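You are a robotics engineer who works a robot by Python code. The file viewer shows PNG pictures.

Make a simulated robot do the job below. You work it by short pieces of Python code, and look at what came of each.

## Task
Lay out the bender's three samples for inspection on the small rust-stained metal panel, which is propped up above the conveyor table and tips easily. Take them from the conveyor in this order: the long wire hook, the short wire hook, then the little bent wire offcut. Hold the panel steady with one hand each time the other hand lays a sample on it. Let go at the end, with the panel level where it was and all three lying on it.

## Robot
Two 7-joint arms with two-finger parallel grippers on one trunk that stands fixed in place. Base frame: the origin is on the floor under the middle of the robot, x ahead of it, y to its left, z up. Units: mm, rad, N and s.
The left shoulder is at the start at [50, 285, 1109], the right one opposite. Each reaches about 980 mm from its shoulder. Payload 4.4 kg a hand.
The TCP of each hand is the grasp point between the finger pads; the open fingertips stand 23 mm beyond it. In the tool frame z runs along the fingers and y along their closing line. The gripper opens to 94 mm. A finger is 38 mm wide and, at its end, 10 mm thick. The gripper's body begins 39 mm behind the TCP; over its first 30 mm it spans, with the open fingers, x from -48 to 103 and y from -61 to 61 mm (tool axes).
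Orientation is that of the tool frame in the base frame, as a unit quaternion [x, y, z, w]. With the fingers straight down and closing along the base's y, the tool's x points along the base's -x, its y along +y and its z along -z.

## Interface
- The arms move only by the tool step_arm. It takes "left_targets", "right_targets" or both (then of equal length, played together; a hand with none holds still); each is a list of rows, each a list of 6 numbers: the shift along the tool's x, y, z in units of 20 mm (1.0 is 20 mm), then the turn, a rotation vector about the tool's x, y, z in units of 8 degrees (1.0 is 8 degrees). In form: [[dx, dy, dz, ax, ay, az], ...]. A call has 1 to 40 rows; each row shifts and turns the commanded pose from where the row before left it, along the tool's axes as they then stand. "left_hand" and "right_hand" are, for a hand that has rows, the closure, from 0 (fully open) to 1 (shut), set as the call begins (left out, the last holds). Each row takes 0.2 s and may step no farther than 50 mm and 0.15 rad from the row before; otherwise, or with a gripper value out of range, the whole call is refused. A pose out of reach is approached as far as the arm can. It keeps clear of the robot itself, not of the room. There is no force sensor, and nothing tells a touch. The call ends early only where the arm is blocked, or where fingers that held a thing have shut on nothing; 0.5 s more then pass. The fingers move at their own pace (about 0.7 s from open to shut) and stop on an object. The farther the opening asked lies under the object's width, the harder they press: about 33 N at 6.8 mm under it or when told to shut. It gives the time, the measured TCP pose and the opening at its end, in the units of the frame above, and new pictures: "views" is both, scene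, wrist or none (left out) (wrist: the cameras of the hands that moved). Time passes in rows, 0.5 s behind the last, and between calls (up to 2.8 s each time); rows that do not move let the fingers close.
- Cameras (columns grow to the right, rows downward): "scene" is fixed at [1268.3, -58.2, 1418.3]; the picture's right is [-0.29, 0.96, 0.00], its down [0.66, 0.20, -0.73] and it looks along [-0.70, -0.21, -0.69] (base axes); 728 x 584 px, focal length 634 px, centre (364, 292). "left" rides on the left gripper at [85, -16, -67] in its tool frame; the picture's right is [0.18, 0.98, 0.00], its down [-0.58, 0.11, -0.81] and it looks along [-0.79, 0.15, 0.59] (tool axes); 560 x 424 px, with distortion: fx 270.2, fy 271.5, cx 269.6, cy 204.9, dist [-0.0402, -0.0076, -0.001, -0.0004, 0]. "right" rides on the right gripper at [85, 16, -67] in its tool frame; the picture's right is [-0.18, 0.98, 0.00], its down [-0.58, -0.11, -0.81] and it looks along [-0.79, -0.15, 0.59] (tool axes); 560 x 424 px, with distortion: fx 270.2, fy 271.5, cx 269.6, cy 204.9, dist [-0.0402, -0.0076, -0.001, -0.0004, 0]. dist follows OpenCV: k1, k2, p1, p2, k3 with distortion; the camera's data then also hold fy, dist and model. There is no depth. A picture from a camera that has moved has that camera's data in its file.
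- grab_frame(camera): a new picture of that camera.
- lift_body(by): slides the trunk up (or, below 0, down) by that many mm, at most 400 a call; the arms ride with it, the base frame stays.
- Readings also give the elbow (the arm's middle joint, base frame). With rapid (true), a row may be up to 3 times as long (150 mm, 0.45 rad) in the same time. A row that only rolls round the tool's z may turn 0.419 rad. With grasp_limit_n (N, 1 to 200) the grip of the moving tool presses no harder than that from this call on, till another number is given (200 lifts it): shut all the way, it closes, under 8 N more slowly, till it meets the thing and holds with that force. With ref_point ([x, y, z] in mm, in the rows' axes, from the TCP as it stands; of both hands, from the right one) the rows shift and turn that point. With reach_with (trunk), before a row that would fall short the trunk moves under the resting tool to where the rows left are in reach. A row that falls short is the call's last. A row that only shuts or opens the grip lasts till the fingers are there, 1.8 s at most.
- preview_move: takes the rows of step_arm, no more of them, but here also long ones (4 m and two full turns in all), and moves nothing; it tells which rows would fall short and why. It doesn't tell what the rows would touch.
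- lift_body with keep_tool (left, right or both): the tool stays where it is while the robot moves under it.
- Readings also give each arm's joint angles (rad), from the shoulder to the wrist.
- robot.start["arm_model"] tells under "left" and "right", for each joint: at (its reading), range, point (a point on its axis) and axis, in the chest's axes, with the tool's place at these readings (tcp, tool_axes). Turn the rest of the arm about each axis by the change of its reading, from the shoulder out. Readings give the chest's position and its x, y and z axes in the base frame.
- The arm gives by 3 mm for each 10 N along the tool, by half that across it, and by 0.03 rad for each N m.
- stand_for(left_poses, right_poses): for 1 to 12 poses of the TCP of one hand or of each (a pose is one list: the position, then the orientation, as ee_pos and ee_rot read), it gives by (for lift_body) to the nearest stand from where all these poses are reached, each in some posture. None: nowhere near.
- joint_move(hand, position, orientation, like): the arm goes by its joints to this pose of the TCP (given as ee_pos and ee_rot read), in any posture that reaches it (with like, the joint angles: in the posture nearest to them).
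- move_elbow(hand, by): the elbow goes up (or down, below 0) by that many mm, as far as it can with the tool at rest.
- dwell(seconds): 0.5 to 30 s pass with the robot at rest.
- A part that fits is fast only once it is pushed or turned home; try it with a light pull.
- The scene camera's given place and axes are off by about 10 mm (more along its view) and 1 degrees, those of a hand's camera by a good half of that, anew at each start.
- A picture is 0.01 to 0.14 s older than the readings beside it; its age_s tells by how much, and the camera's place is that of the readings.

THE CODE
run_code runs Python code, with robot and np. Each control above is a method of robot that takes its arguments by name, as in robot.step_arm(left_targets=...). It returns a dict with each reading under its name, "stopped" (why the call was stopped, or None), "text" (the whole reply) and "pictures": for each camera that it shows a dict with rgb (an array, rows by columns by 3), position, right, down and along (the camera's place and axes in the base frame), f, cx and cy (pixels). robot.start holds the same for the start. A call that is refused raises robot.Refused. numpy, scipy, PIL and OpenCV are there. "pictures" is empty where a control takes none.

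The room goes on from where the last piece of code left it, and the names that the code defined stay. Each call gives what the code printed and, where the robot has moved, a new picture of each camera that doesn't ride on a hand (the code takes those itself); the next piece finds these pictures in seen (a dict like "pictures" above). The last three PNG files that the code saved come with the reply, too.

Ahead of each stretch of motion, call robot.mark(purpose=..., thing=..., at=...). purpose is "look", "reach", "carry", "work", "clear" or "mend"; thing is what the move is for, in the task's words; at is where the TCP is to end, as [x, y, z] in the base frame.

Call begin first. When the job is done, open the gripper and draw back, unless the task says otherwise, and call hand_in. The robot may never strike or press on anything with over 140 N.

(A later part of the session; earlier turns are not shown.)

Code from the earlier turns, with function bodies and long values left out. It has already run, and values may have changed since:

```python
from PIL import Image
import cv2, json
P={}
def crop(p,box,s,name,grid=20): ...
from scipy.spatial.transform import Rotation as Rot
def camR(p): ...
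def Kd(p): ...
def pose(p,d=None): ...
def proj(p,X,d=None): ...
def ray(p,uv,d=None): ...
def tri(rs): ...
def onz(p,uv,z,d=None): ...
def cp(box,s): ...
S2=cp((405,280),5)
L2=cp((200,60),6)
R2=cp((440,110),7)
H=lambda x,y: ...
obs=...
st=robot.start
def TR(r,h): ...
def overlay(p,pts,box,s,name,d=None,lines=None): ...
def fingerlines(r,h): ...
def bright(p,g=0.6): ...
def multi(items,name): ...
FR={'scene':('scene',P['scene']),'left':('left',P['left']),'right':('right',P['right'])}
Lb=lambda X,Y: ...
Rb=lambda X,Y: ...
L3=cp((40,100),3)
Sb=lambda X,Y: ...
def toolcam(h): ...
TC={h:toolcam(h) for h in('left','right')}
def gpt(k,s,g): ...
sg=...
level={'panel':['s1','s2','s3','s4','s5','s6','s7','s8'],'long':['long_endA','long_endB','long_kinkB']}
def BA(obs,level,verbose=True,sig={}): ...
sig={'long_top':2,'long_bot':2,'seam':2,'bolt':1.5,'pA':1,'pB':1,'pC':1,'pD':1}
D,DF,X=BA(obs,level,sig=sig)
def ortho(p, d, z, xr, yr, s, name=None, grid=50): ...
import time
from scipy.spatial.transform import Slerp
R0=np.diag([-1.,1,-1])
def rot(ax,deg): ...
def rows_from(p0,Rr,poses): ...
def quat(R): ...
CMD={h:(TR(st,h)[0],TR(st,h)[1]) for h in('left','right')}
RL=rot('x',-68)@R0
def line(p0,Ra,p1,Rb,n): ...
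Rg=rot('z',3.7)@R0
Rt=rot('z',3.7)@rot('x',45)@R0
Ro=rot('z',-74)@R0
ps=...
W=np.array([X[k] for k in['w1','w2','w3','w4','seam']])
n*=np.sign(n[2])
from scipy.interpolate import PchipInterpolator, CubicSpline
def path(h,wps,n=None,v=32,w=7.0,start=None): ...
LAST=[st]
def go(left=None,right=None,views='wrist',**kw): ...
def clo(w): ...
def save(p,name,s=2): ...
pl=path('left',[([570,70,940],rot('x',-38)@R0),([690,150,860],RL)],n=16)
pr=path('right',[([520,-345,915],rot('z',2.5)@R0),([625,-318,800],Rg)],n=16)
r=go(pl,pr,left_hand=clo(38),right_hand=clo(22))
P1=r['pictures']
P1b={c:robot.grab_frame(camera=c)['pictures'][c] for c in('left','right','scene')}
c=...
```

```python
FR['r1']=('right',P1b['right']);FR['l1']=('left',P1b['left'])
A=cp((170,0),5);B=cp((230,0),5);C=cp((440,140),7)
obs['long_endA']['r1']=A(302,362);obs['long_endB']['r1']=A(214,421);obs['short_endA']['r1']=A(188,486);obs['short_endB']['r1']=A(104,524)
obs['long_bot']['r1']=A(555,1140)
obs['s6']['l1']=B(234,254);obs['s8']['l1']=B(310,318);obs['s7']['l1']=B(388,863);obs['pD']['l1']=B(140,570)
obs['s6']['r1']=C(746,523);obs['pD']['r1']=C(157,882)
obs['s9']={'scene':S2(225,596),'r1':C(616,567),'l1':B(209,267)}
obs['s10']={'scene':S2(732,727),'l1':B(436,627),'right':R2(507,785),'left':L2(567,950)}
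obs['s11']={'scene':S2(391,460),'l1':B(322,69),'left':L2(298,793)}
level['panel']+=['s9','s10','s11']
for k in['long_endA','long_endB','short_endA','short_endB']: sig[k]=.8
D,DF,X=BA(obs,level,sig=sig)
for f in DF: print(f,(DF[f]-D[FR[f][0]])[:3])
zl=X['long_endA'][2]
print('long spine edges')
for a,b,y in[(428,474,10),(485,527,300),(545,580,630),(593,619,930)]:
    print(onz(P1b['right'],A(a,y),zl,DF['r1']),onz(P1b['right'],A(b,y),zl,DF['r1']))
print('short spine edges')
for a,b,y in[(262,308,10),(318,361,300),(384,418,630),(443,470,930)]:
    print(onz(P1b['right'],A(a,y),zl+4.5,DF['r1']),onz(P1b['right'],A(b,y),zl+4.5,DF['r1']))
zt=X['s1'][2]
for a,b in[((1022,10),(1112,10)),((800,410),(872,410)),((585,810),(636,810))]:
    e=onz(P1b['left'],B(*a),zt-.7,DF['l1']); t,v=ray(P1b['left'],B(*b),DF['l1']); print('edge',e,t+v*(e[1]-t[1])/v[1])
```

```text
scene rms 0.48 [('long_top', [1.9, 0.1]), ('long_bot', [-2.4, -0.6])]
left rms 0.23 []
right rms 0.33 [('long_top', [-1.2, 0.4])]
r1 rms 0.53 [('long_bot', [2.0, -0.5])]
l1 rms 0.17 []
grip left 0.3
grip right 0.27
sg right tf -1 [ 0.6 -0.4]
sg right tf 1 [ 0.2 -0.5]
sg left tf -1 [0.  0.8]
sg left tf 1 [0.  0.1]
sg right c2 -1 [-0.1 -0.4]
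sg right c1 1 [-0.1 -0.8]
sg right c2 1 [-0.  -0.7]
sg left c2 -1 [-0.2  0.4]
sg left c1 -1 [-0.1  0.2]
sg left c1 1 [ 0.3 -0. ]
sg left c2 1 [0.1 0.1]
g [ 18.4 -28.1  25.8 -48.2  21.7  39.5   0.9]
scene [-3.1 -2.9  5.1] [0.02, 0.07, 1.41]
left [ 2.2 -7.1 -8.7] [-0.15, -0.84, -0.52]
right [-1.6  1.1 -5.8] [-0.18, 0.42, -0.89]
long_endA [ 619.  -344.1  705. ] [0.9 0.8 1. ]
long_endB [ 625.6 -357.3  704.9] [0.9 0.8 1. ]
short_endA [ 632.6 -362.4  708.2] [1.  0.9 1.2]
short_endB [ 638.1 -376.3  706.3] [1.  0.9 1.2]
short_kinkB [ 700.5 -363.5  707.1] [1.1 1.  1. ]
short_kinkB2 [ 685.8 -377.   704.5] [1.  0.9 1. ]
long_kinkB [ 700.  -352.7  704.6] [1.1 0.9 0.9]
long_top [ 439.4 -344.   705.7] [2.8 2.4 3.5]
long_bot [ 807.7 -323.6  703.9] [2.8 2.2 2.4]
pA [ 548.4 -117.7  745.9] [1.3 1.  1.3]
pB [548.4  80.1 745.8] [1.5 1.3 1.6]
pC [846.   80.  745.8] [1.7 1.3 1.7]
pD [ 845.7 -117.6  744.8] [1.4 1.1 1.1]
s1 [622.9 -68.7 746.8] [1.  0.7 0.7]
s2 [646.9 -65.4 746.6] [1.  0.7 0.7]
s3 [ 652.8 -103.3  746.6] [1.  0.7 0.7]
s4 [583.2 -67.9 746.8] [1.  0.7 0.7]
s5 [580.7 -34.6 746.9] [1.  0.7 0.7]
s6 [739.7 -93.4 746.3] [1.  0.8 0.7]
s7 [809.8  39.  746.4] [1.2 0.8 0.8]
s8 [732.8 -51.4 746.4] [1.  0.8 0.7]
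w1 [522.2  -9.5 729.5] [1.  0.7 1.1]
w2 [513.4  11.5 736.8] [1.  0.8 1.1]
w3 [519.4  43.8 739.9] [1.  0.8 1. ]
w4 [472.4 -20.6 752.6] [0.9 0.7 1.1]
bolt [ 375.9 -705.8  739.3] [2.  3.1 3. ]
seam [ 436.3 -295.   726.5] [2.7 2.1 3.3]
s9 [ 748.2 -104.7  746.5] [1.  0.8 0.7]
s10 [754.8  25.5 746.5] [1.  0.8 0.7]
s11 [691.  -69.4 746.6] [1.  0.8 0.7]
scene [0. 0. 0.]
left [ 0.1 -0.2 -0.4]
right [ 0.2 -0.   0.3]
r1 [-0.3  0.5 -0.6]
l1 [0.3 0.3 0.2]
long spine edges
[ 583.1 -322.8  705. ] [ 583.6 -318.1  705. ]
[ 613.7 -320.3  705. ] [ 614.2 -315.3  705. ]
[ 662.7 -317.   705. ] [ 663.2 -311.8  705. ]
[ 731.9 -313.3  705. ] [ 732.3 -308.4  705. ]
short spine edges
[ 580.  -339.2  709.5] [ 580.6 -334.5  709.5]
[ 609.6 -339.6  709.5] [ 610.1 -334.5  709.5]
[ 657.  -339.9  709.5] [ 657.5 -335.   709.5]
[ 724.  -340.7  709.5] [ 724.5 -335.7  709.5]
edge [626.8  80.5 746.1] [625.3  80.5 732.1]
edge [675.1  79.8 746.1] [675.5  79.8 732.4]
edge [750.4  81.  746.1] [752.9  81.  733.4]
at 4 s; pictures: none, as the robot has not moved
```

```python
def arc(c,rx,ry,a0,a1,n=5): return [(c[0]+rx*np.cos(a),c[1]+ry*np.sin(a)) for a in np.radians(np.linspace(a0,a1,n))]
LONG=np.array([(619,-344.3),(560,-350.7),(540.7,-345.7)]+arc((455,-344.1),15.3,15.3,270,90)+arc((795,-324.2),15,17.3,90,-90)+[(721.7,-336),(700.3,-353),(625.5,-357.5)])
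SHORT=np.array([(632.6,-362.4),(597,-365.5),(583,-359.5)]+arc((531,-352.3),14,15,270,90)+arc((746,-355.5),14,17,90,-90)+[(720,-370.5),(700.5,-363.7),(686,-377),(638,-376.4)])
def com(Pn):
    l=np.linalg.norm(np.diff(Pn,axis=0),axis=1); return ((Pn[1:]+Pn[:-1])/2*l[:,None]).sum(0)/l.sum(),l.sum()
print(com(LONG),com(SHORT))
src='''
import numpy as np
from scipy.spatial.transform import Rotation as Rot
def segseg(A0,A1,B0,B1):
    d1=(A1-A0)[:,None];d2=(B1-B0)[None];r=A0[:,None]-B0[None]
    a=(d1*d1).sum(-1);e=(d2*d2).sum(-1);f=(d2*r).sum(-1);c=(d1*r).sum(-1);b=(d1*d2).sum(-1)
    s=np.clip((b*f-c*e)/(a*e-b*b+1e-9),0,1);t=np.clip((b*s+f)/e,0,1);s=np.clip((b*t-c)/a,0,1)
    return A0[:,None]+d1*s[...,None],B0[None]+d2*t[...,None]
def sim(LONG,SHORT,motion,T,mu1,mu2,dt=.004,rad=2.25):
    L=np.c_[LONG,np.full(len(LONG),rad)];S=np.c_[SHORT,np.zeros(len(SHORT))]
    l=np.linalg.norm(np.diff(S,axis=0),axis=1);pts=np.vstack([S[i]+(S[i+1]-S[i])*((np.arange(int(round(l[i])))+.5)/round(l[i]))[:,None] for i in range(len(l))])
    c=pts.mean(0);q=pts-c;I=np.eye(3)*(q*q).sum(1).mean()-q.T@q/len(q);S=S-c
    x=c+[0,0,3*rad+.05];R=np.eye(3);V=np.zeros(6);zmax=0;log=[];warm={}
    for k in range(int(T/dt)):
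        Ra,ta=motion(k*dt);Rb,tb=motion((k+1)*dt);Lw=L@Ra.T+ta;Sw=S@R.T+x
        cs=[(('g',i),p-[0,0,rad],np.array([0,0,1.]),p[2]-rad,np.zeros(3),mu2) for i,p in enumerate(Sw) if p[2]<rad+1.2]
        a,b=segseg(Sw[:-1],Sw[1:],Lw[:-1],Lw[1:]);d=np.linalg.norm(a-b,axis=-1)
        for i,j in zip(*np.where(d<2*rad+1.2)):
            p=(a[i,j]+b[i,j])/2;cs.append(((i,j),p,(a[i,j]-b[i,j])/d[i,j],d[i,j]-2*rad,(Rb@Ra.T@(p-ta)+tb-p)/dt,mu1))
        V[2]-=9810*dt;Mi=np.eye(6);Mi[3:,3:]=R@np.linalg.inv(I)@R.T;cc=[]
        for key,p,n,g,vb,mu in cs:
            t1=np.array([1.,0,0])-n*n[0];t1/=np.linalg.norm(t1);F=np.array([n,t1,np.cross(n,t1)]);J=np.c_[F,np.cross(p-x,F)];MJ=Mi@J.T;A=J@MJ
            bb=F@vb;bb[0]-=g/dt*(1 if g>0 else .2);lam=warm.get(key,np.zeros(3))*.9;V+=MJ@lam
            cc.append((J,MJ,A[0,0],A[1,1]+A[2,2],bb,mu,lam,key))
        for it in range(12):
            for J,MJ,an,at,bb,mu,lam,_ in cc:
                nn=max(0,lam[0]-(J[0]@V-bb[0])/an)
                if nn==0 and lam[0]==0: continue
                V+=MJ[:,0]*(nn-lam[0]);lam[0]=nn
                tt=lam[1:]-(J[1:]@V-bb[1:])/at*1.3;m=np.hypot(*tt)
                if m>mu*nn: tt*=mu*nn/m
                V+=MJ[:,1:]@(tt-lam[1:]);lam[1:]=tt
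        warm={c_[7]:c_[6] for c_ in cc}
        x=x+V[:3]*dt;R=Rot.from_rotvec(V[3:]*dt).as_matrix()@R;zmax=max(zmax,x[2])
    return (x-c).round(1).tolist(),Rot.from_matrix(R).as_euler('xyz',degrees=True).round(0).tolist(),round(zmax,1)
'''
exec(src)
def mk(keys,t0=.15):
    keys=np.array(keys,float); f=PchipInterpolator(keys[:,0],keys[:,1:]); g=np.array([645,-316,2.25]); ax=rot('z',3.6)[:,0]
    def m(t):
        q=f(np.clip(t-t0,0,keys[-1,0])); R=Rot.from_rotvec(ax*np.radians(q[3])).as_matrix(); return R,g+q[:3]-R@g
    return m,keys[-1,0]+t0+.25
plans={'flat':[(0,0,0,0,0),(1,15,45,2,0),(1.6,25,60,60,0)],
'up':[(0,0,0,0,0),(1.5,0,0,90,0)],
'roll30':[(0,0,0,0,0),(.8,0,0,23,30),(1.8,10,60,55,30)],
'roll45':[(0,0,0,0,0),(.5,0,-2,18,23),(1,0,-4,33,45),(2,10,60,60,45)]}
t0=time.time()
for n,k in plans.items():
    for mu in[(.4,.8),(.5,.5),(1,1)]:
        print(n,mu,sim(LONG,SHORT,*mk(k),*mu),round(time.time()-t0))
```

```text
(array([ 626.1, -333.2]), np.float64(778.8937735792696)) (array([ 639.7, -353.3]), np.float64(524.9281417941253))
flat (0.4, 0.8) ([7.6, 13.4, 2.2], [-0.0, -0.0, -12.0], np.float64(32.5)) 1
flat (0.5, 0.5) ([25.6, 65.4, 51.1], [94.0, -0.0, 2.0], np.float64(51.9)) 1
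flat (1, 1) ([25.4, 63.6, 52.5], [80.0, 0.0, 3.0], np.float64(53.7)) 1
up (0.4, 0.8) ([-9.4, 14.0, 50.1], [14.0, -23.0, -3.0], np.float64(50.5)) 2
up (0.5, 0.5) ([0.2, 3.5, 81.3], [85.0, -0.0, 3.0], np.float64(81.3)) 2
up (1, 1) ([0.4, 4.1, 81.4], [84.0, -0.0, 3.0], np.float64(81.4)) 3
roll30 (0.4, 0.8) ([0.1, 1.1, 2.3], [-0.0, 0.0, -1.0], np.float64(15.9)) 3
roll30 (0.5, 0.5) ([1.1, 9.1, 2.3], [-0.0, 0.0, -5.0], np.float64(20.0)) 4
roll30 (1, 1) ([10.2, 26.8, 26.4], [20.0, 10.0, -16.0], np.float64(26.4)) 5
roll45 (0.4, 0.8) ([5.3, 18.9, 2.2], [-0.0, 0.0, -10.0], np.float64(24.2)) 5
roll45 (0.5, 0.5) ([5.2, 22.5, 2.2], [-0.0, -0.0, -11.0], np.float64(24.6)) 6
roll45 (1, 1) ([7.7, 37.7, 26.8], [20.0, 10.0, -13.0], np.float64(26.8)) 6
at 4 s; pictures: none, as the robot has not moved
```

```python
import os; print(os.cpu_count())
def mk2(phi,gap,dy1,dy2,dz2,dx=10,pitch=0,yaw=0,T1=1.2,T2=1.0):
    g=np.array([645,-316,2.25]); ax=rot('z',3.6)[:,0]
    def m(t):
        u=np.clip((t-.1)/T1,0,1); u=u*u*(3-2*u); w=np.clip((t-.1-T1*.85)/T2,0,1); w=w*w*(3-2*w)
        a=np.radians(phi*u); R=rot('z',yaw*w)@rot('y',pitch*u)@Rot.from_rotvec(ax*a).as_matrix()
        return R,g+[dx*w,dy1*u+dy2*w,40.3*np.sin(a)+gap*min(1,3*u)+dz2*w]-R@g
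    return m,T1+T2+.3
t0=time.time()
for phi in(30,40,50,60):
  for dy1 in(-15,0):
    for dz2 in(0,15):
        print(phi,dy1,dz2,[sim(LONG,SHORT,*mk2(phi,1.5,dy1,55,dz2),*mu)[:2] for mu in[(.6,.6),(.8,.8),(1,1)]],round(time.time()-t0))
```

```text
2
30 -15 0 [([7.6, 35.9, 11.0], [10.0, 3.0, -9.0]), ([7.6, 35.9, 11.0], [10.0, 3.0, -9.0]), ([7.6, 35.9, 11.0], [10.0, 3.0, -9.0])] 2
30 -15 15 [([7.6, 36.1, 21.2], [26.0, 6.0, -8.0]), ([7.6, 36.1, 21.2], [26.0, 6.0, -8.0]), ([7.6, 36.1, 21.2], [26.0, 6.0, -8.0])] 4
30 0 0 [([7.6, 50.9, 11.0], [10.0, 3.0, -9.0]), ([7.6, 50.9, 11.0], [10.0, 3.0, -9.0]), ([7.6, 50.9, 11.0], [10.0, 3.0, -9.0])] 6
30 0 15 [([7.7, 51.1, 21.2], [26.0, 6.0, -7.0]), ([7.7, 51.1, 21.2], [26.0, 6.0, -7.0]), ([7.7, 51.1, 21.2], [26.0, 6.0, -7.0])] 8
40 -15 0 [([5.2, 37.1, 12.8], [8.0, 4.0, -14.0]), ([5.6, 37.0, 12.8], [8.0, 4.0, -15.0]), ([5.6, 37.0, 12.8], [8.0, 4.0, -14.0])] 10
40 -15 15 [([7.2, 39.3, 24.8], [19.0, 5.0, -8.0]), ([7.4, 39.2, 24.9], [19.0, 5.0, -8.0]), ([7.4, 39.2, 24.9], [19.0, 5.0, -8.0])] 12
40 0 0 [([5.5, 51.9, 12.8], [8.0, 4.0, -15.0]), ([5.6, 51.9, 12.8], [8.0, 4.0, -15.0]), ([5.6, 52.0, 12.8], [8.0, 4.0, -15.0])] 13
40 0 15 [([6.9, 53.6, 25.1], [18.0, 5.0, -10.0]), ([6.8, 53.6, 25.1], [18.0, 5.0, -10.0]), ([6.9, 53.6, 25.0], [18.0, 5.0, -10.0])] 15
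50 -15 0 [([5.5, 40.5, 14.0], [10.0, 5.0, -14.0]), ([5.5, 40.6, 14.0], [10.0, 5.0, -14.0]), ([5.5, 40.7, 14.0], [10.0, 5.0, -13.0])] 17
50 -15 15 [([5.6, 41.5, 24.6], [23.0, 8.0, -12.0]), ([5.6, 41.5, 24.6], [22.0, 8.0, -12.0]), ([5.5, 41.6, 24.6], [23.0, 8.0, -12.0])] 18
50 0 0 [([5.5, 55.1, 14.1], [10.0, 5.0, -14.0]), ([5.6, 55.2, 14.1], [10.0, 5.0, -14.0]), ([5.6, 55.4, 14.0], [10.0, 5.0, -14.0])] 20
50 0 15 [([5.5, 56.1, 24.7], [22.0, 8.0, -13.0]), ([5.5, 56.2, 24.7], [22.0, 8.0, -13.0]), ([5.6, 56.4, 24.6], [22.0, 8.0, -12.0])] 22
60 -15 0 [([6.0, 44.1, 15.0], [11.0, 5.0, -13.0]), ([5.6, 44.6, 15.0], [11.0, 5.0, -13.0]), ([5.6, 44.6, 14.9], [11.0, 5.0, -13.0])] 23
60 -15 15 [([6.0, 45.2, 25.6], [24.0, 9.0, -12.0]), ([5.6, 45.6, 25.6], [24.0, 9.0, -12.0]), ([5.5, 45.7, 25.6], [24.0, 9.0, -12.0])] 25
60 0 0 [([5.4, 58.6, 15.1], [11.0, 5.0, -14.0]), ([5.4, 58.8, 15.1], [11.0, 5.0, -14.0]), ([5.4, 58.9, 15.1], [11.0, 5.0, -13.0])] 27
60 0 15 [([5.3, 59.8, 25.7], [24.0, 9.0, -12.0]), ([5.3, 59.9, 25.7], [24.0, 9.0, -12.0]), ([5.4, 60.0, 25.7], [24.0, 9.0, -12.0])] 29
at 4 s; pictures: none, as the robot has not moved
```

```python
src2=src.replace("        warm={c_[7]","        if k%10==0: log.append((Lw,Sw,[(c_[7],round(c_[6][0]/dt/9810,2)) for c_ in cc if c_[6][0]>0]))\n        warm={c_[7]").replace("round(zmax,1)\n","round(zmax,1),log\n")
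exec(src2)
def draw(log,name,n=8):
    ims=[]
    for i in np.linspace(0,len(log)-1,n).astype(int):
        Lw,Sw,c=log[i]; print(i,[((str(a),int(b)),float(f)) for (a,b),f in c]); a=np.full((1150,220,3),255,np.uint8); segs=[]
        for Wp,col in((Lw,(200,0,0)),(Sw,(0,0,200))):
            for j in range(len(Wp)-1):
                m=int(np.linalg.norm(Wp[j+1]-Wp[j]))+1
                for u in np.linspace(0,1,m): segs.append((Wp[j]+(Wp[j+1]-Wp[j])*u,col))
        y0=Lw[:,1].max()+10
        for p,col in sorted(segs,key=lambda s:s[0][2]): cv2.circle(a,(int((y0-p[1])*2),int((850-p[0])*2)),4,col,-1)
        for p,col in sorted(segs,key=lambda s:-s[0][0]): cv2.circle(a,(int((y0-p[1])*2),int(1140-p[2]*2)),3,col,-1)
        ims.append(a)
    Image.fromarray(np.hstack(ims)).save(name)
o=sim(LONG,SHORT,*mk2(45,1.5,-10,55,15),.7,.7); draw(o[3],'a.png',7)
```

```text
0 [(('5', 2), 0.23), (('7', 13), 0.24)]
10 [(('g', 15), 0.33), (('5', 2), 0.38), (('7', 12), 0.33), (('8', 12), 0.01)]
20 [(('g', 15), 0.28), (('5', 2), 0.33), (('7', 13), 0.3)]
31 [(('g', 12), 0.37), (('5', 2), 0.4), (('7', 13), 0.17)]
41 [(('g', 12), 0.24), (('4', 2), 0.17), (('7', 0), 0.7)]
51 [(('2', 2), 0.79), (('5', 7), 0.84), (('7', 0), 1.03)]
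62 [(('2', 2), 0.8), (('5', 7), 0.84), (('7', 0), 1.05)]
at 4 s; pictures: a.png
```

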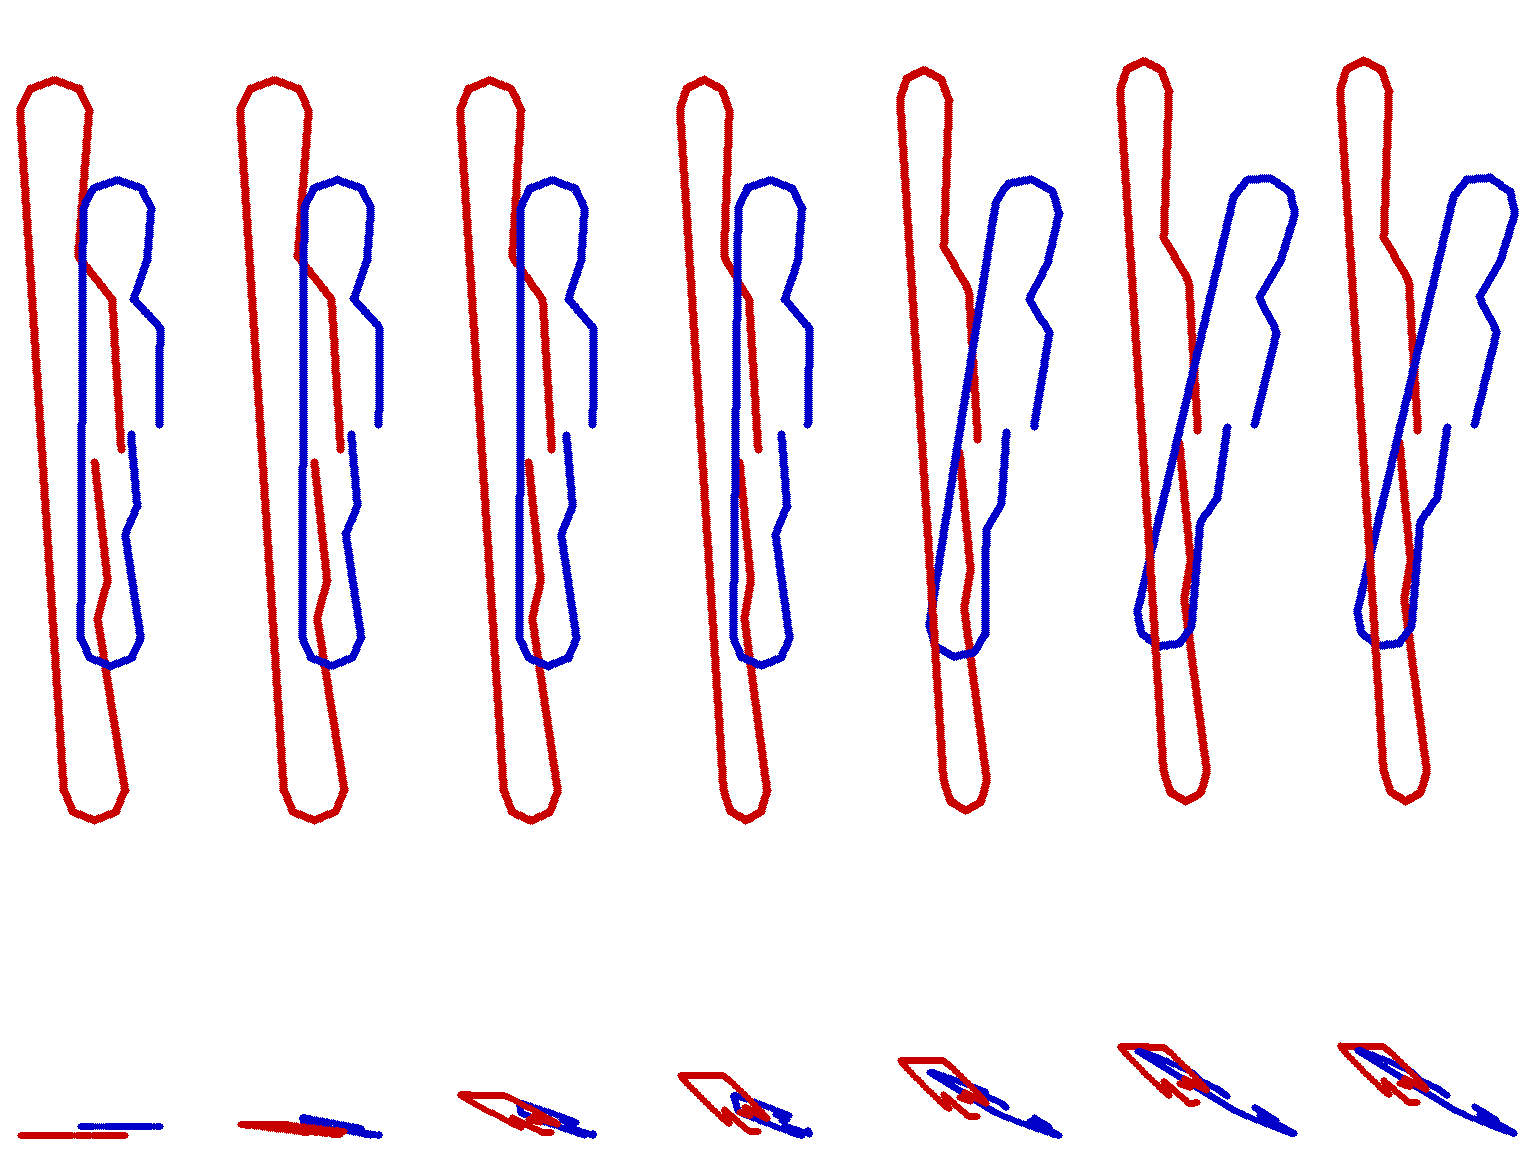

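```python
exec(src)
def mk3(phi,arm,dy1,dy2,dz2,dx=0,pitch=0,yaw=0,T1=1.0,T2=1.0,phi2=0,ov=.85):
    g=np.array([645,-316,2.25]); ax=rot('z',3.6)[:,0]
    def m(t):
        u=np.clip((t-.1)/T1,0,1); u=u*u*(3-2*u); w=np.clip((t-.1-T1*ov)/T2,0,1); w=w*w*(3-2*w)
        a=np.radians(phi*u); R=rot('z',yaw*w)@rot('y',pitch*u)@Rot.from_rotvec(ax*(a+np.radians(phi2*w))).as_matrix()
        return R,g+[dx*w,dy1*u+dy2*w,arm*np.sin(a)+dz2*w]-R@g
    return m,T1+T2+.3
def brief(o): return ('ok' if o[0][2]<3 else 'XX')+'(%d,%d,%d)'%(o[0][1],o[1][0],o[1][2])
t0=time.time()
for phi in(30,40,50,60):
  for arm in(55,65,75):
    for dz2 in(0,20):
        print(phi,arm,dz2,[brief(sim(LONG,SHORT,*mk3(phi,arm,-62*(1-np.cos(np.radians(phi))),55,dz2),*mu)) for mu in[(.4,.4),(.6,.6),(.8,.8),(1,1)]],round(time.time()-t0))
```

```text
30 55 0 ['ok(15,0,-3)', 'XX(21,6,-12)', 'XX(21,6,-12)', 'XX(42,17,-8)'] 2
30 55 20 ['XX(40,56,1)', 'ok(5,0,-4)', 'ok(14,0,-9)', 'XX(19,17,-12)'] 5
30 65 0 ['XX(36,25,2)', 'XX(36,25,1)', 'XX(19,10,-11)', 'XX(21,10,-12)'] 7
30 65 20 ['XX(45,60,1)', 'XX(45,61,1)', 'ok(8,0,-2)', 'ok(14,0,-7)'] 10
30 75 0 ['XX(39,33,3)', 'XX(38,25,2)', 'ok(3,0,-5)', 'ok(9,0,-2)'] 12
30 75 20 ['XX(46,60,1)', 'XX(46,60,1)', 'ok(10,0,-4)', 'ok(10,0,-2)'] 15
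40 55 0 ['XX(33,21,2)', 'ok(-2,0,0)', 'XX(18,7,-12)', 'XX(38,20,-8)'] 17
40 55 20 ['XX(39,62,0)', 'XX(37,62,-1)', 'ok(10,0,-8)', 'XX(17,19,-12)'] 20
40 65 0 ['XX(36,30,1)', 'XX(34,32,2)', 'XX(35,31,0)', 'ok(6,0,-5)'] 22
40 65 20 ['XX(46,72,0)', 'XX(45,81,-2)', 'XX(46,84,0)', 'ok(4,0,-1)'] 24
40 75 0 ['XX(38,40,0)', 'XX(38,40,2)', 'XX(37,32,2)', 'XX(33,45,-4)'] 26
40 75 20 ['XX(43,57,0)', 'XX(42,53,1)', 'XX(42,54,2)', 'XX(47,113,-5)'] 28
50 55 0 ['XX(31,24,1)', 'ok(-6,0,4)', 'XX(15,12,-11)', 'XX(37,33,0)'] 31
50 55 20 ['XX(37,69,-6)', 'XX(31,69,-31)', 'ok(4,0,-6)', 'XX(14,21,-11)'] 34
50 65 0 ['XX(34,35,1)', 'XX(34,35,1)', 'XX(34,37,2)', 'XX(33,32,2)'] 36
50 65 20 ['XX(44,69,-1)', 'XX(42,65,-1)', 'XX(43,82,-1)', 'XX(43,80,0)'] 38
50 75 0 ['XX(38,48,-1)', 'XX(37,49,0)', 'XX(37,47,0)', 'XX(36,42,1)'] 40
50 75 20 ['XX(42,59,0)', 'XX(39,50,1)', 'XX(39,50,2)', 'XX(39,51,2)'] 42
60 55 0 ['XX(28,26,1)', 'XX(22,27,-19)', 'ok(-4,0,-1)', 'XX(12,13,-10)'] 45
60 55 20 ['XX(34,76,-22)', 'XX(27,74,-43)', 'ok(-10,0,4)', 'XX(11,22,-10)'] 47
60 65 0 ['XX(32,40,0)', 'XX(31,40,0)', 'XX(31,40,0)', 'XX(31,40,0)'] 49
60 65 20 ['XX(40,64,-2)', 'XX(39,63,-2)', 'XX(45,102,-1)', 'XX(44,102,-2)'] 51
60 75 0 ['XX(36,57,-1)', 'XX(36,58,0)', 'XX(36,58,0)', 'XX(35,50,-1)'] 53
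60 75 20 ['XX(40,63,-2)', 'XX(38,54,0)', 'XX(37,52,0)', 'XX(37,54,1)'] 55
at 4 s; pictures: none, as the robot has not moved
```

```python
robot.mark(purpose='reach',thing='metal panel (left hand) and long wire hook (right hand)',at=[698,125,759])
r=robot.move_elbow(hand='left',by=170); print(r['text'])
def walld(p):
    nh=np.array([.441,-.142]);nh/=np.linalg.norm(nh); s=(p[:2]-[436.3,-295])@nh
    a=np.array([0,726.]);b=np.array([-145,803.]);q=np.array([s,p[2]]);u=np.clip((q-a)@(b-a)/((b-a)@(b-a)),0,1); return np.linalg.norm(q-a-u*(b-a))
def armclear(r,h):
    t,R=TR(r,h); w=t-162*R[:,2]; e=np.array(r[h+'_elbow']); return min(walld(e+(w-e)*u) for u in np.linspace(0,1,30))
print(armclear(r,'left'),armclear(r,'right'))
if r['left_elbow'][2]>1000:
    RL=rot('x',-71)@R0; Rg=rot('z',3.6)@R0
    pl=path('left',[([695,146,790],RL),([697,126,760],RL)],n=7)
    pr=path('right',[([644,-315,747],Rg)],n=7)
    r=go(pl,pr,right_hand=clo(13)); r2=r
    print(armclear(r,'left'),armclear(r,'right'))
    P2={c:robot.grab_frame(camera=c)['pictures'][c] for c in('left','right','scene')}
    save(bright(P2['left'],.7),'a.png');save(P2['right'],'b.png')
```

```text
t: 5.7
left_ee_pos: [692.1, 148.7, 858.9]
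left_ee_rot: [0.001, 0.829, -0.559, 0.0]
left_width: 38.2
left_joint angles: [1.344, 0.668, -1.672, 1.337, 2.744, -0.836, -0.028]
left_elbow: [382.4, 529.4, 1029.8]
right_ee_pos: [626.3, -318.0, 798.5]
right_ee_rot: [-0.032, 0.999, -0.001, -0.001]
right_width: 21.8
right_joint angles: [0.955, 0.771, -1.047, 1.62, 1.143, -1.653, 0.651]
right_elbow: [310.6, -562.2, 938.9]
trunk travel left (down, up): [-189.0, 375.0]
chest position: [0.2, 0.8, 1110.1]
chest axes: [[1.0, 0.0, -0.0001], [0.0, 1.0, -0.0003], [0.0001, 0.0003, 1.0]]
171.39803872448246 170.32529409055127
left cmd [697. 126. 760.] err [-1.2 -0.5  0.7] rot err [-0.04, 0.19, -0.13]
right cmd [ 644. -315.  747.] err [-0.3 -0.8 -0.7] rot err [-0.11, -0.0, 0.07]
t: 7.6
left_ee_pos: [695.8, 125.5, 760.7]
left_ee_rot: [0.0, 0.814, -0.581, -0.002]
left_width: 38.2
left_joint angles: [0.981, 0.525, -1.264, 1.143, 2.429, -0.951, -0.031]
left_elbow: [363.0, 478.4, 906.3]
right_ee_pos: [643.7, -315.8, 746.3]
right_ee_rot: [-0.032, 0.999, -0.001, 0.0]
right_width: 12.7
right_joint angles: [0.923, 0.714, -1.079, 1.496, 1.094, -1.569, 0.597]
right_elbow: [317.9, -546.5, 919.2]
left joints allow a turn about the tool's z of: [3.142, -3.142]
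right joints allow a turn about the tool's z of: [3.316, -3.665]
trunk travel left (down, up): [-189.0, 375.0]
chest position: [0.1, 0.5, 1109.8]
chest axes: [[1.0, 0.0, 0.0001], [0.0, 1.0, 0.0001], [-0.0001, -0.0001, 1.0]]
62.05215648147276 153.92845872728734
at 8 s; pictures: scene, a.png, b.png
```

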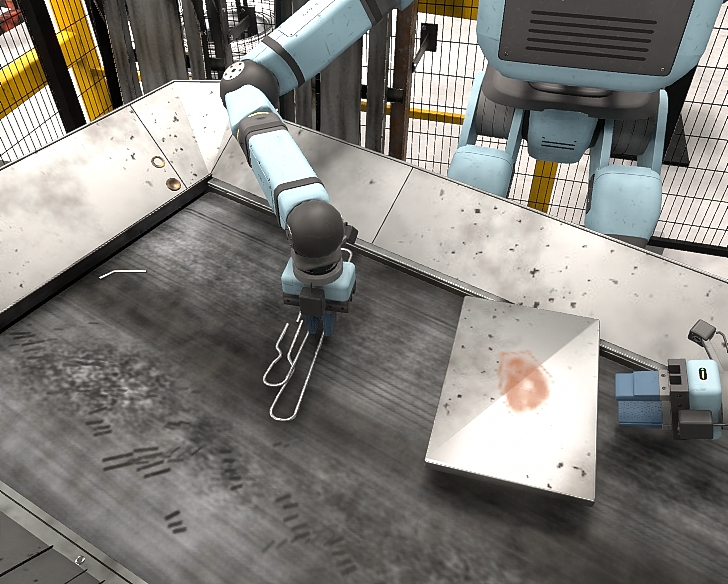

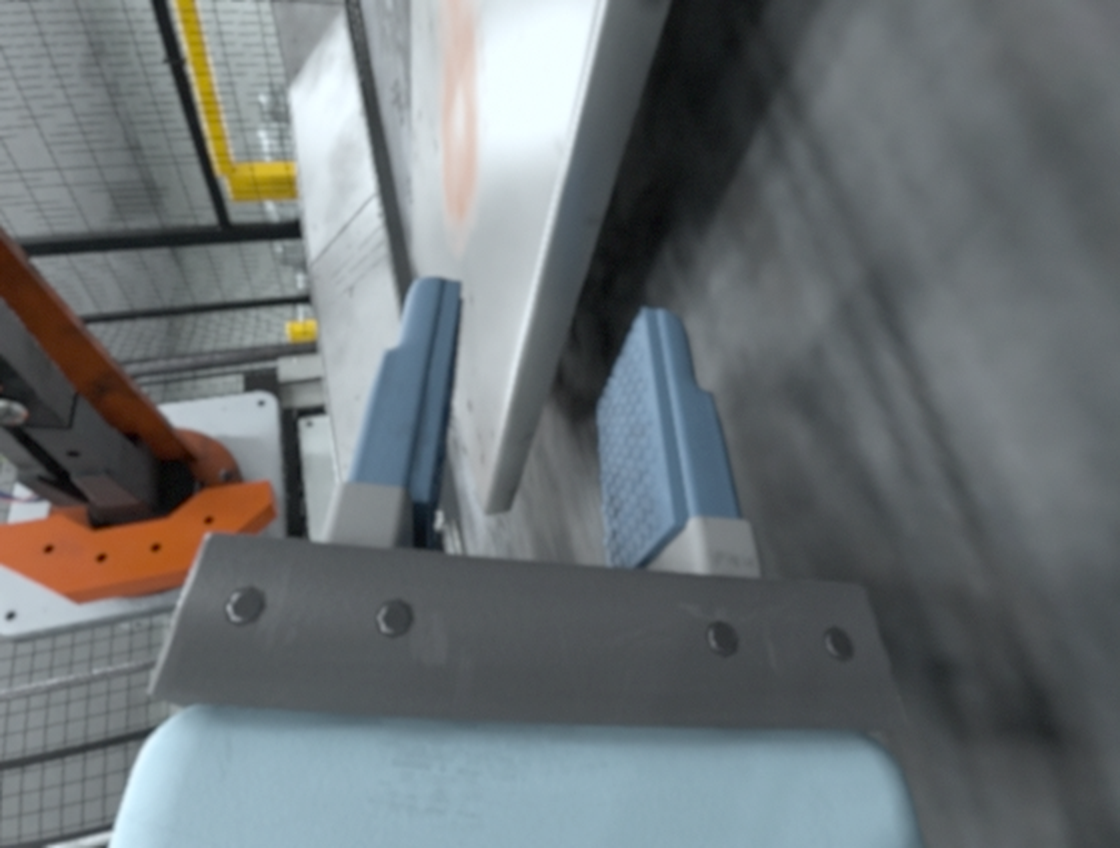

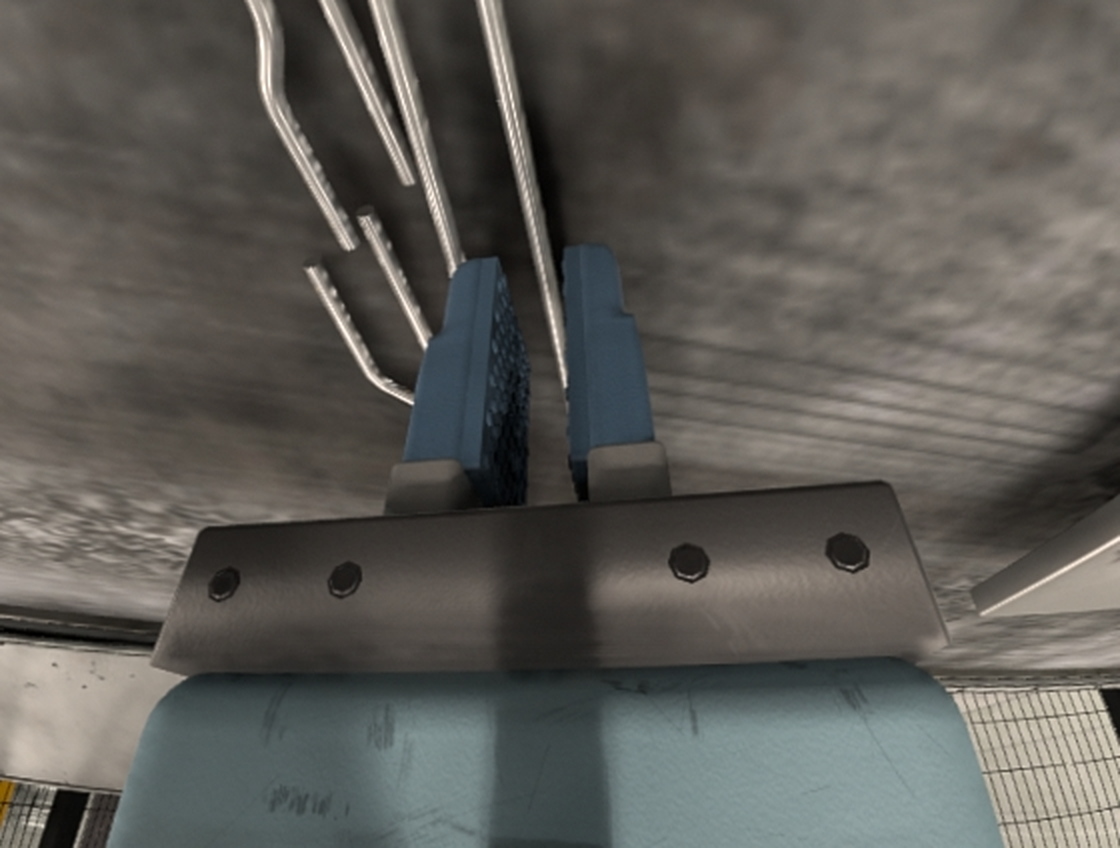

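```python
def avg(c,n=6):
    ps=[robot.grab_frame(camera=c)['pictures'][c] for i in range(n)]; q=dict(ps[-1]); q['rgb']=np.mean([p['rgb'] for p in ps],0).astype(np.uint8); return q
P2={c:avg(c) for c in('left','right','scene')}
crop(bright(P2['right'],.8),(115,0,335,210),6,'a.png')
crop(P2['scene'],(255,275,365,385),10,'b.png',grid=10)
def camtcp(p,h):
    R=camR(p)@camR(TC[h]).T; return p['position']-R@TC[h]['position']
print(camtcp(P2['right'],'right'),camtcp(P2['left'],'left'),camtcp(P1b['right'],'right'),camtcp(P['right'],'right'))
```

```text
[ 644.5 -316.   746.3] [696.6 125.5 762.5] [ 626.1 -317.6  798.5] [ 326.3 -394.   959.6]
at 8 s; pictures: a.png, b.png
```

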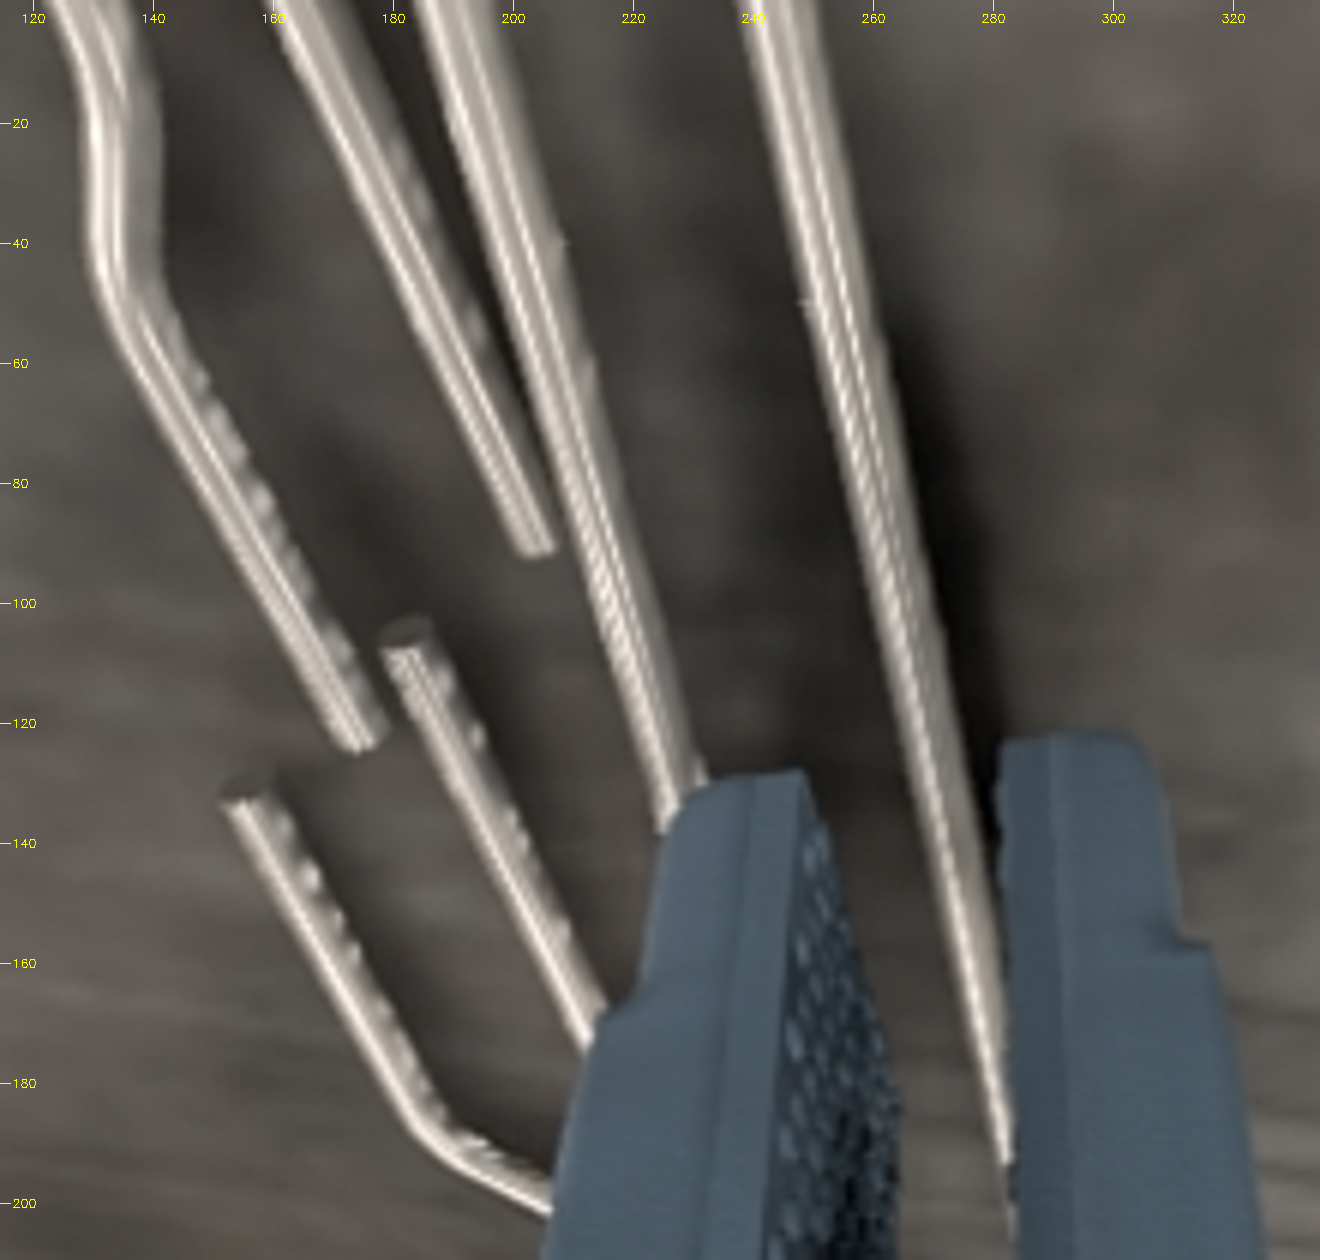

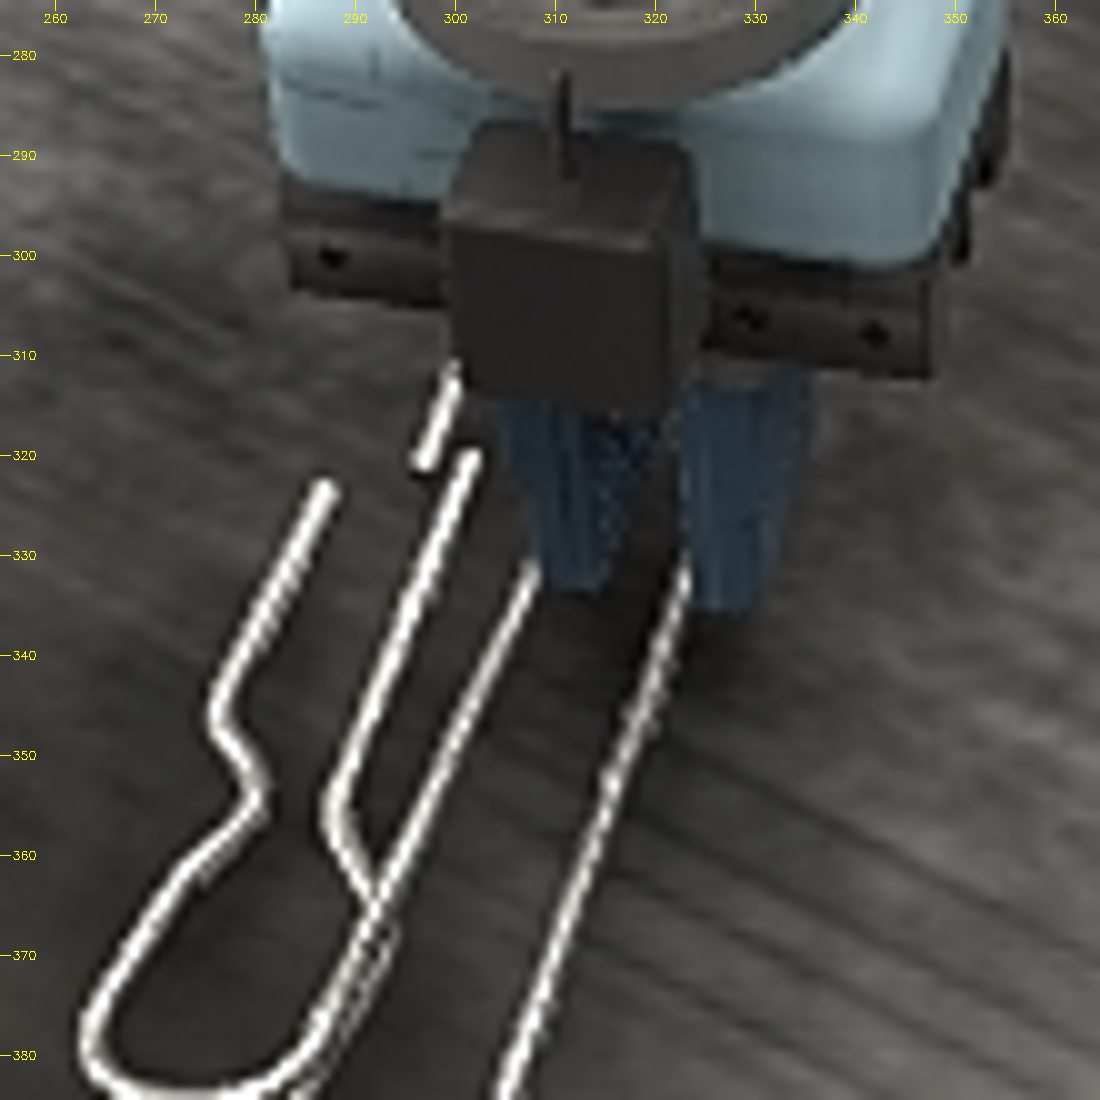

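```python
FR['r2']=('right',P2['right']);FR['l2']=('left',P2['left'])
A2=cp((115,0),6);S3=cp((255,275),10)
obs['long_endA']['r2']=A2(536,541);obs['long_endB']['r2']=A2(406,634);obs['short_endA']['r2']=A2(362,736);obs['short_endB']['r2']=A2(245,789)
obs['short_kinkB2']['r2']=A2(428,1132)
obs['pC']['l2']=H(487,513)
sg+=[(r2,'right','c2',-1,S3(334,259)),(r2,'right','c1',1,S3(750,317)),(r2,'right','c2',1,S3(876,334))]
import io,contextlib
D,DF,X=BA(obs,level,sig=sig)
for f in DF:
    if f!='scene': print(f,camR(FR[f][1])@(DF[f]-D[FR[f][0]])[:3])
# local, in the tool frame
Rt_=camR(P2['right'])@camR(TC['right']).T; tt=camtcp(P2['right'],'right')
gp=np.array([[-25.8,-39.5,-48.2],[-25.8,21.7,-48.2],[-25.8,39.5,-48.2],[-18.4,-11,23],[-18.4,11,23]])
e=proj(P['scene'],gp@Rt_.T+tt,D['scene'])-np.array([S3(334,259),S3(750,317),S3(876,334),S3(572,592),S3(718,611)]);print(e)
for k in['long_endA','long_endB','short_endA','short_endB','short_kinkB2']:
    Xk,er=tri([ray(P['scene'],np.array(obs[k]['scene'])+e.mean(0),D['scene']),ray(P2['right'],obs[k]['r2'],D['right'])]); print(k,Xk,Rt_.T@(Xk-tt),np.array(er))
for nm,z,L in[('long',705,[(737,815,10),(822,893,400),(900,962,720),(972,1010,1080)]),('short',710,[(418,500,10),(530,600,400),(630,692,720)])]:
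    for a,b,y in L: print(nm,Rt_.T@(onz(P2['right'],A2(a,y),z,D['right'])-tt),Rt_.T@(onz(P2['right'],A2(b,y),z,D['right'])-tt))
for uv in[(803,768),(715,780),(668,830),(640,980),(595,1035),(1000,740),(1110,733),(1160,790),(1180,930),(1212,945)]:
    t,v=ray(TC['right'],A2(*uv),D['right']); print(t+v*(18.4-t[0])/v[0])
```

```text
scene rms 0.48 [('long_top', [1.9, 0.1]), ('long_bot', [-2.3, -0.6])]
left rms 0.24 []
right rms 0.34 [('long_top', [-1.2, 0.4])]
r1 rms 0.53 [('long_bot', [1.9, -0.4])]
l1 rms 0.19 []
r2 rms 0.17 []
l2 rms 0.28 []
grip left 0.3
grip right 0.27
sg right tf -1 [ 0.4 -0.3]
sg right tf 1 [ 0.1 -0.4]
sg left tf -1 [0.  0.9]
sg left tf 1 [0.2 0.2]
sg right c2 -1 [-0.4 -0.3]
sg right c1 1 [-0.3 -0.8]
sg right c2 1 [-0.3 -0.7]
sg left c2 -1 [-0.1  0.5]
sg left c1 -1 [-0.   0.2]
sg left c1 1 [0.4 0. ]
sg left c2 1 [0.1 0.1]
sg right c2 -1 [-0.1 -0.5]
sg right c1 1 [ 0.1 -0.5]
sg right c2 1 [-0.1 -0.4]
g [ 18.5 -28.2  25.9 -48.4  21.7  39.5   0.9]
scene [-3.  -3.9  6. ] [-0.01, 0.06, 1.46]
left [ 2.2 -7.  -8.9] [-0.11, -0.86, -0.52]
right [-1.6  1.2 -5.9] [-0.16, 0.43, -0.88]
long_endA [ 618.3 -344.3  705.3] [0.7 0.6 0.9]
long_endB [ 625.  -357.2  705.2] [0.7 0.6 0.9]
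short_endA [ 631.8 -362.6  708.4] [0.9 0.7 1.1]
short_endB [ 637.5 -376.2  706.3] [0.9 0.8 1.1]
short_kinkB [ 699.8 -363.7  707.4] [1.  0.8 0.9]
short_kinkB2 [ 685.2 -377.2  705. ] [0.8 0.7 0.8]
long_kinkB [ 699.4 -352.9  704.9] [0.9 0.8 0.8]
long_top [ 439.1 -344.   706. ] [2.7 2.4 3.5]
long_bot [ 806.8 -323.8  704.1] [2.7 2.1 2.3]
pA [ 548.  -117.9  746.1] [1.2 0.9 1.3]
pB [548.1  79.7 745.9] [1.5 1.2 1.6]
pC [845.2  79.2 746.2] [1.5 1.  1. ]
pD [ 844.9 -117.9  745. ] [1.3 1.  1.1]
s1 [622.5 -69.1 747. ] [0.9 0.6 0.7]
s2 [646.4 -65.8 746.7] [0.9 0.6 0.7]
s3 [ 652.3 -103.6  746.8] [0.9 0.6 0.7]
s4 [582.8 -68.2 747. ] [0.8 0.6 0.7]
s5 [580.3 -34.9 747.1] [0.9 0.6 0.7]
s6 [739.  -93.8 746.5] [0.8 0.6 0.6]
s7 [809.2  38.5 746.6] [1.  0.7 0.7]
s8 [732.2 -51.8 746.6] [0.9 0.7 0.6]
w1 [521.9  -9.8 729.7] [0.9 0.7 1. ]
w2 [513.1  11.2 737. ] [0.9 0.7 1. ]
w3 [519.1  43.5 740. ] [0.9 0.8 1. ]
w4 [472.1 -20.8 752.7] [0.8 0.7 1. ]
bolt [ 375.5 -705.5  739.7] [1.9 3.  2.9]
seam [ 436.  -295.1  726.7] [2.7 2.1 3.3]
s9 [ 747.5 -105.1  746.6] [0.8 0.7 0.6]
s10 [754.2  25.1 746.6] [0.9 0.7 0.6]
s11 [690.4 -69.7 746.7] [0.8 0.7 0.6]
left [-0.5 -0.   0. ]
right [ 0.2  0.1 -0.2]
r1 [-0.6 -0.3  0.7]
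l1 [ 0.1  0.  -0.2]
r2 [0.4 0.  0.3]
l2 [ 0.1  0.2 -0.1]
[[-0.3 -0.2]
 [-0.1 -0.1]
 [-0.3 -0. ]
 [ 0.2 -0. ]
 [-0.1  0.2]]
long_endA [ 617.4 -344.2  705.7] [ 28.9 -26.2  40.7] [0. 0.]
long_endB [ 624.4 -357.7  705.3] [ 22.8 -40.2  41.2] [0.7 0.7]
short_endA [ 631.4 -363.1  708.1] [ 16.2 -46.   38.4] [0.3 0.3]
short_endB [ 637.  -376.7  706.1] [ 11.5 -60.   40.5] [0.6 0.6]
short_kinkB2 [ 684.9 -377.3  704.5] [-36.2 -63.7  42.1] [0.1 0.1]
long [59.  -2.6 41.3] [58.2  1.9 41.3]
long [35.3 -2.9 41.3] [34.4  2.  41.3]
long [ 8.2 -2.4 41.3] [ 7.4  2.6 41.3]
long [-36.8  -3.3  41.4] [-37.4   0.7  41.3]
short [ 63.6 -19.6  36.3] [ 62.8 -15.   36.3]
short [ 41.  -21.3  36.4] [ 40.2 -16.7  36.4]
short [ 15.4 -22.7  36.4] [ 14.5 -17.9  36.4]
[18.4 -7.2 23.2]
[ 18.4 -13.7  23.3]
[ 18.4 -16.7  18.4]
[ 18.4 -17.    3.7]
[ 18.4 -19.4  -0.7]
[18.4  7.  23.3]
[18.4 14.7 22.4]
[18.4 17.6 15.7]
[18.4 17.8  2.4]
[18.4 19.6  0.8]
at 8 s; pictures: none, as the robot has not moved
```

```python
box=np.array([[548,79.5,746.7],[846,79.5,746.7],[846,79.5,732.7],[548,79.5,732.7]])
ln=[np.linspace([630,79.5,z],[846,79.5,z],12) for z in(746.7,732.7)]
overlay(bright(P2['left'],.6),None,(190,0,400,270),4,'a.png',d=D['left'],lines=ln)
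```

```text
at 8 s; pictures: a.png
```

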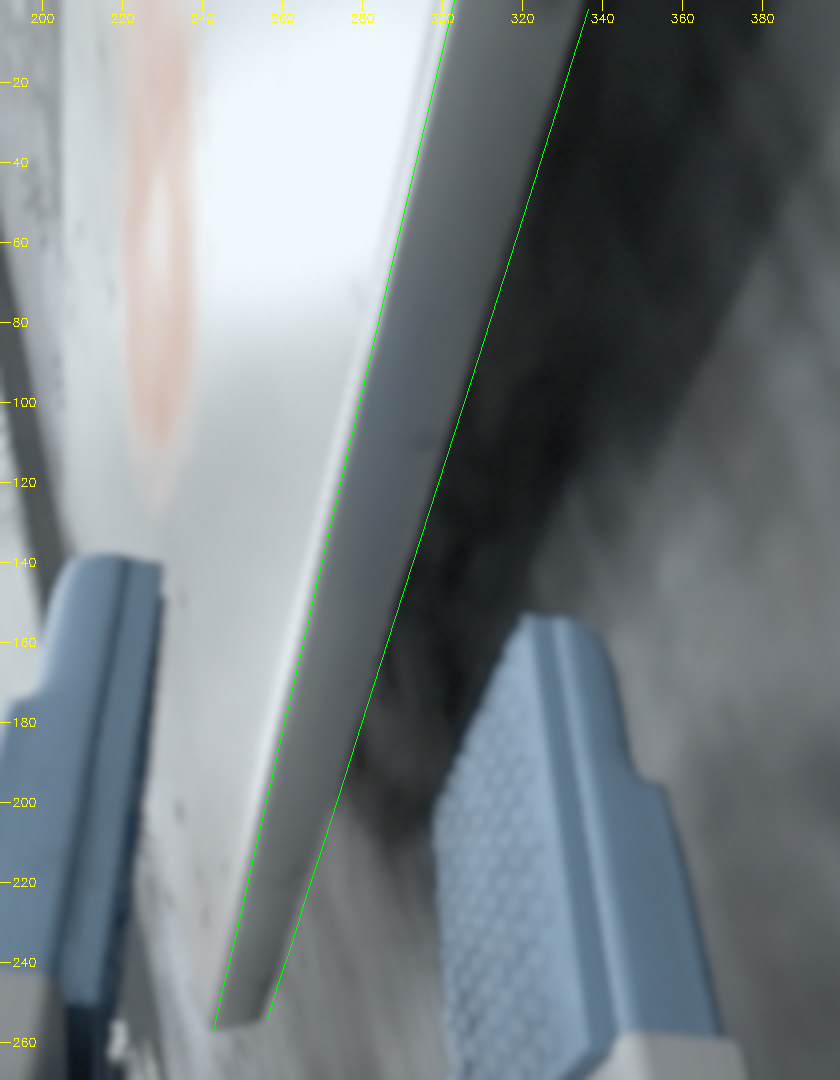

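```python
robot.mark(purpose='reach',thing='metal panel (left hand) and long wire hook (right hand)',at=[697,85,744])
r=robot.move_elbow(hand='left',by=60); print(r['left_elbow'],r['left_ee_pos'],armclear(r,'left'))
pl=path('left',[([697,85,744.0],RL)],n=4)
pr=path('right',[([644,-313,732.5],Rg)],n=4)
r=go(pl,pr); r3=r
print(armclear(r,'left'),armclear(r,'right'))
P3={c:avg(c) for c in('left','right','scene')}
print(camtcp(P3['right'],'right'),camtcp(P3['left'],'left'))
overlay(bright(P3['left'],.6),None,(170,0,400,300),4,'a.png',d=D['left'],lines=ln)
crop(bright(P3['right'],.8),(85,0,335,230),5,'b.png')
crop(P3['scene'],(255,275,365,385),10,'c.png',grid=10)
```

```text
[389.3, 483.7, 961.1] [695.8, 125.8, 760.5] 92.68892889281166
left cmd [697.  85. 744.] err [-0.3 -2.2 -1.2] rot err [-0.04, 0.19, -0.13]
right cmd [ 644.  -313.   732.5] err [ 0.  -1.6 -1.5] rot err [-0.12, 0.11, 0.07]
t: 10.0
left_ee_pos: [696.7, 82.8, 742.8]
left_ee_rot: [0.0, 0.814, -0.581, -0.002]
left_width: 38.2
left_joint angles: [1.07, 0.466, -1.475, 1.098, 2.627, -0.855, -0.136]
left_elbow: [387.8, 457.0, 925.8]
right_ee_pos: [644.0, -314.6, 731.0]
right_ee_rot: [-0.032, 0.999, -0.001, -0.001]
right_width: 12.7
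right_joint angles: [0.909, 0.705, -1.086, 1.478, 1.082, -1.546, 0.593]
right_elbow: [316.3, -544.4, 914.1]
left joints allow a turn about the tool's z of: [3.142, -3.142]
right joints allow a turn about the tool's z of: [3.316, -3.665]
trunk travel left (down, up): [-189.0, 375.0]
chest position: [0.2, 0.6, 1109.8]
chest axes: [[1.0, 0.0, -0.0001], [0.0, 1.0, 0.0], [0.0001, 0.0, 1.0]]
71.23852764599926 148.40799748081486
[ 645.6 -314.7  729.9] [697.3  83.3 742.3]
at 10 s; pictures: scene, a.png, b.png, c.png
```

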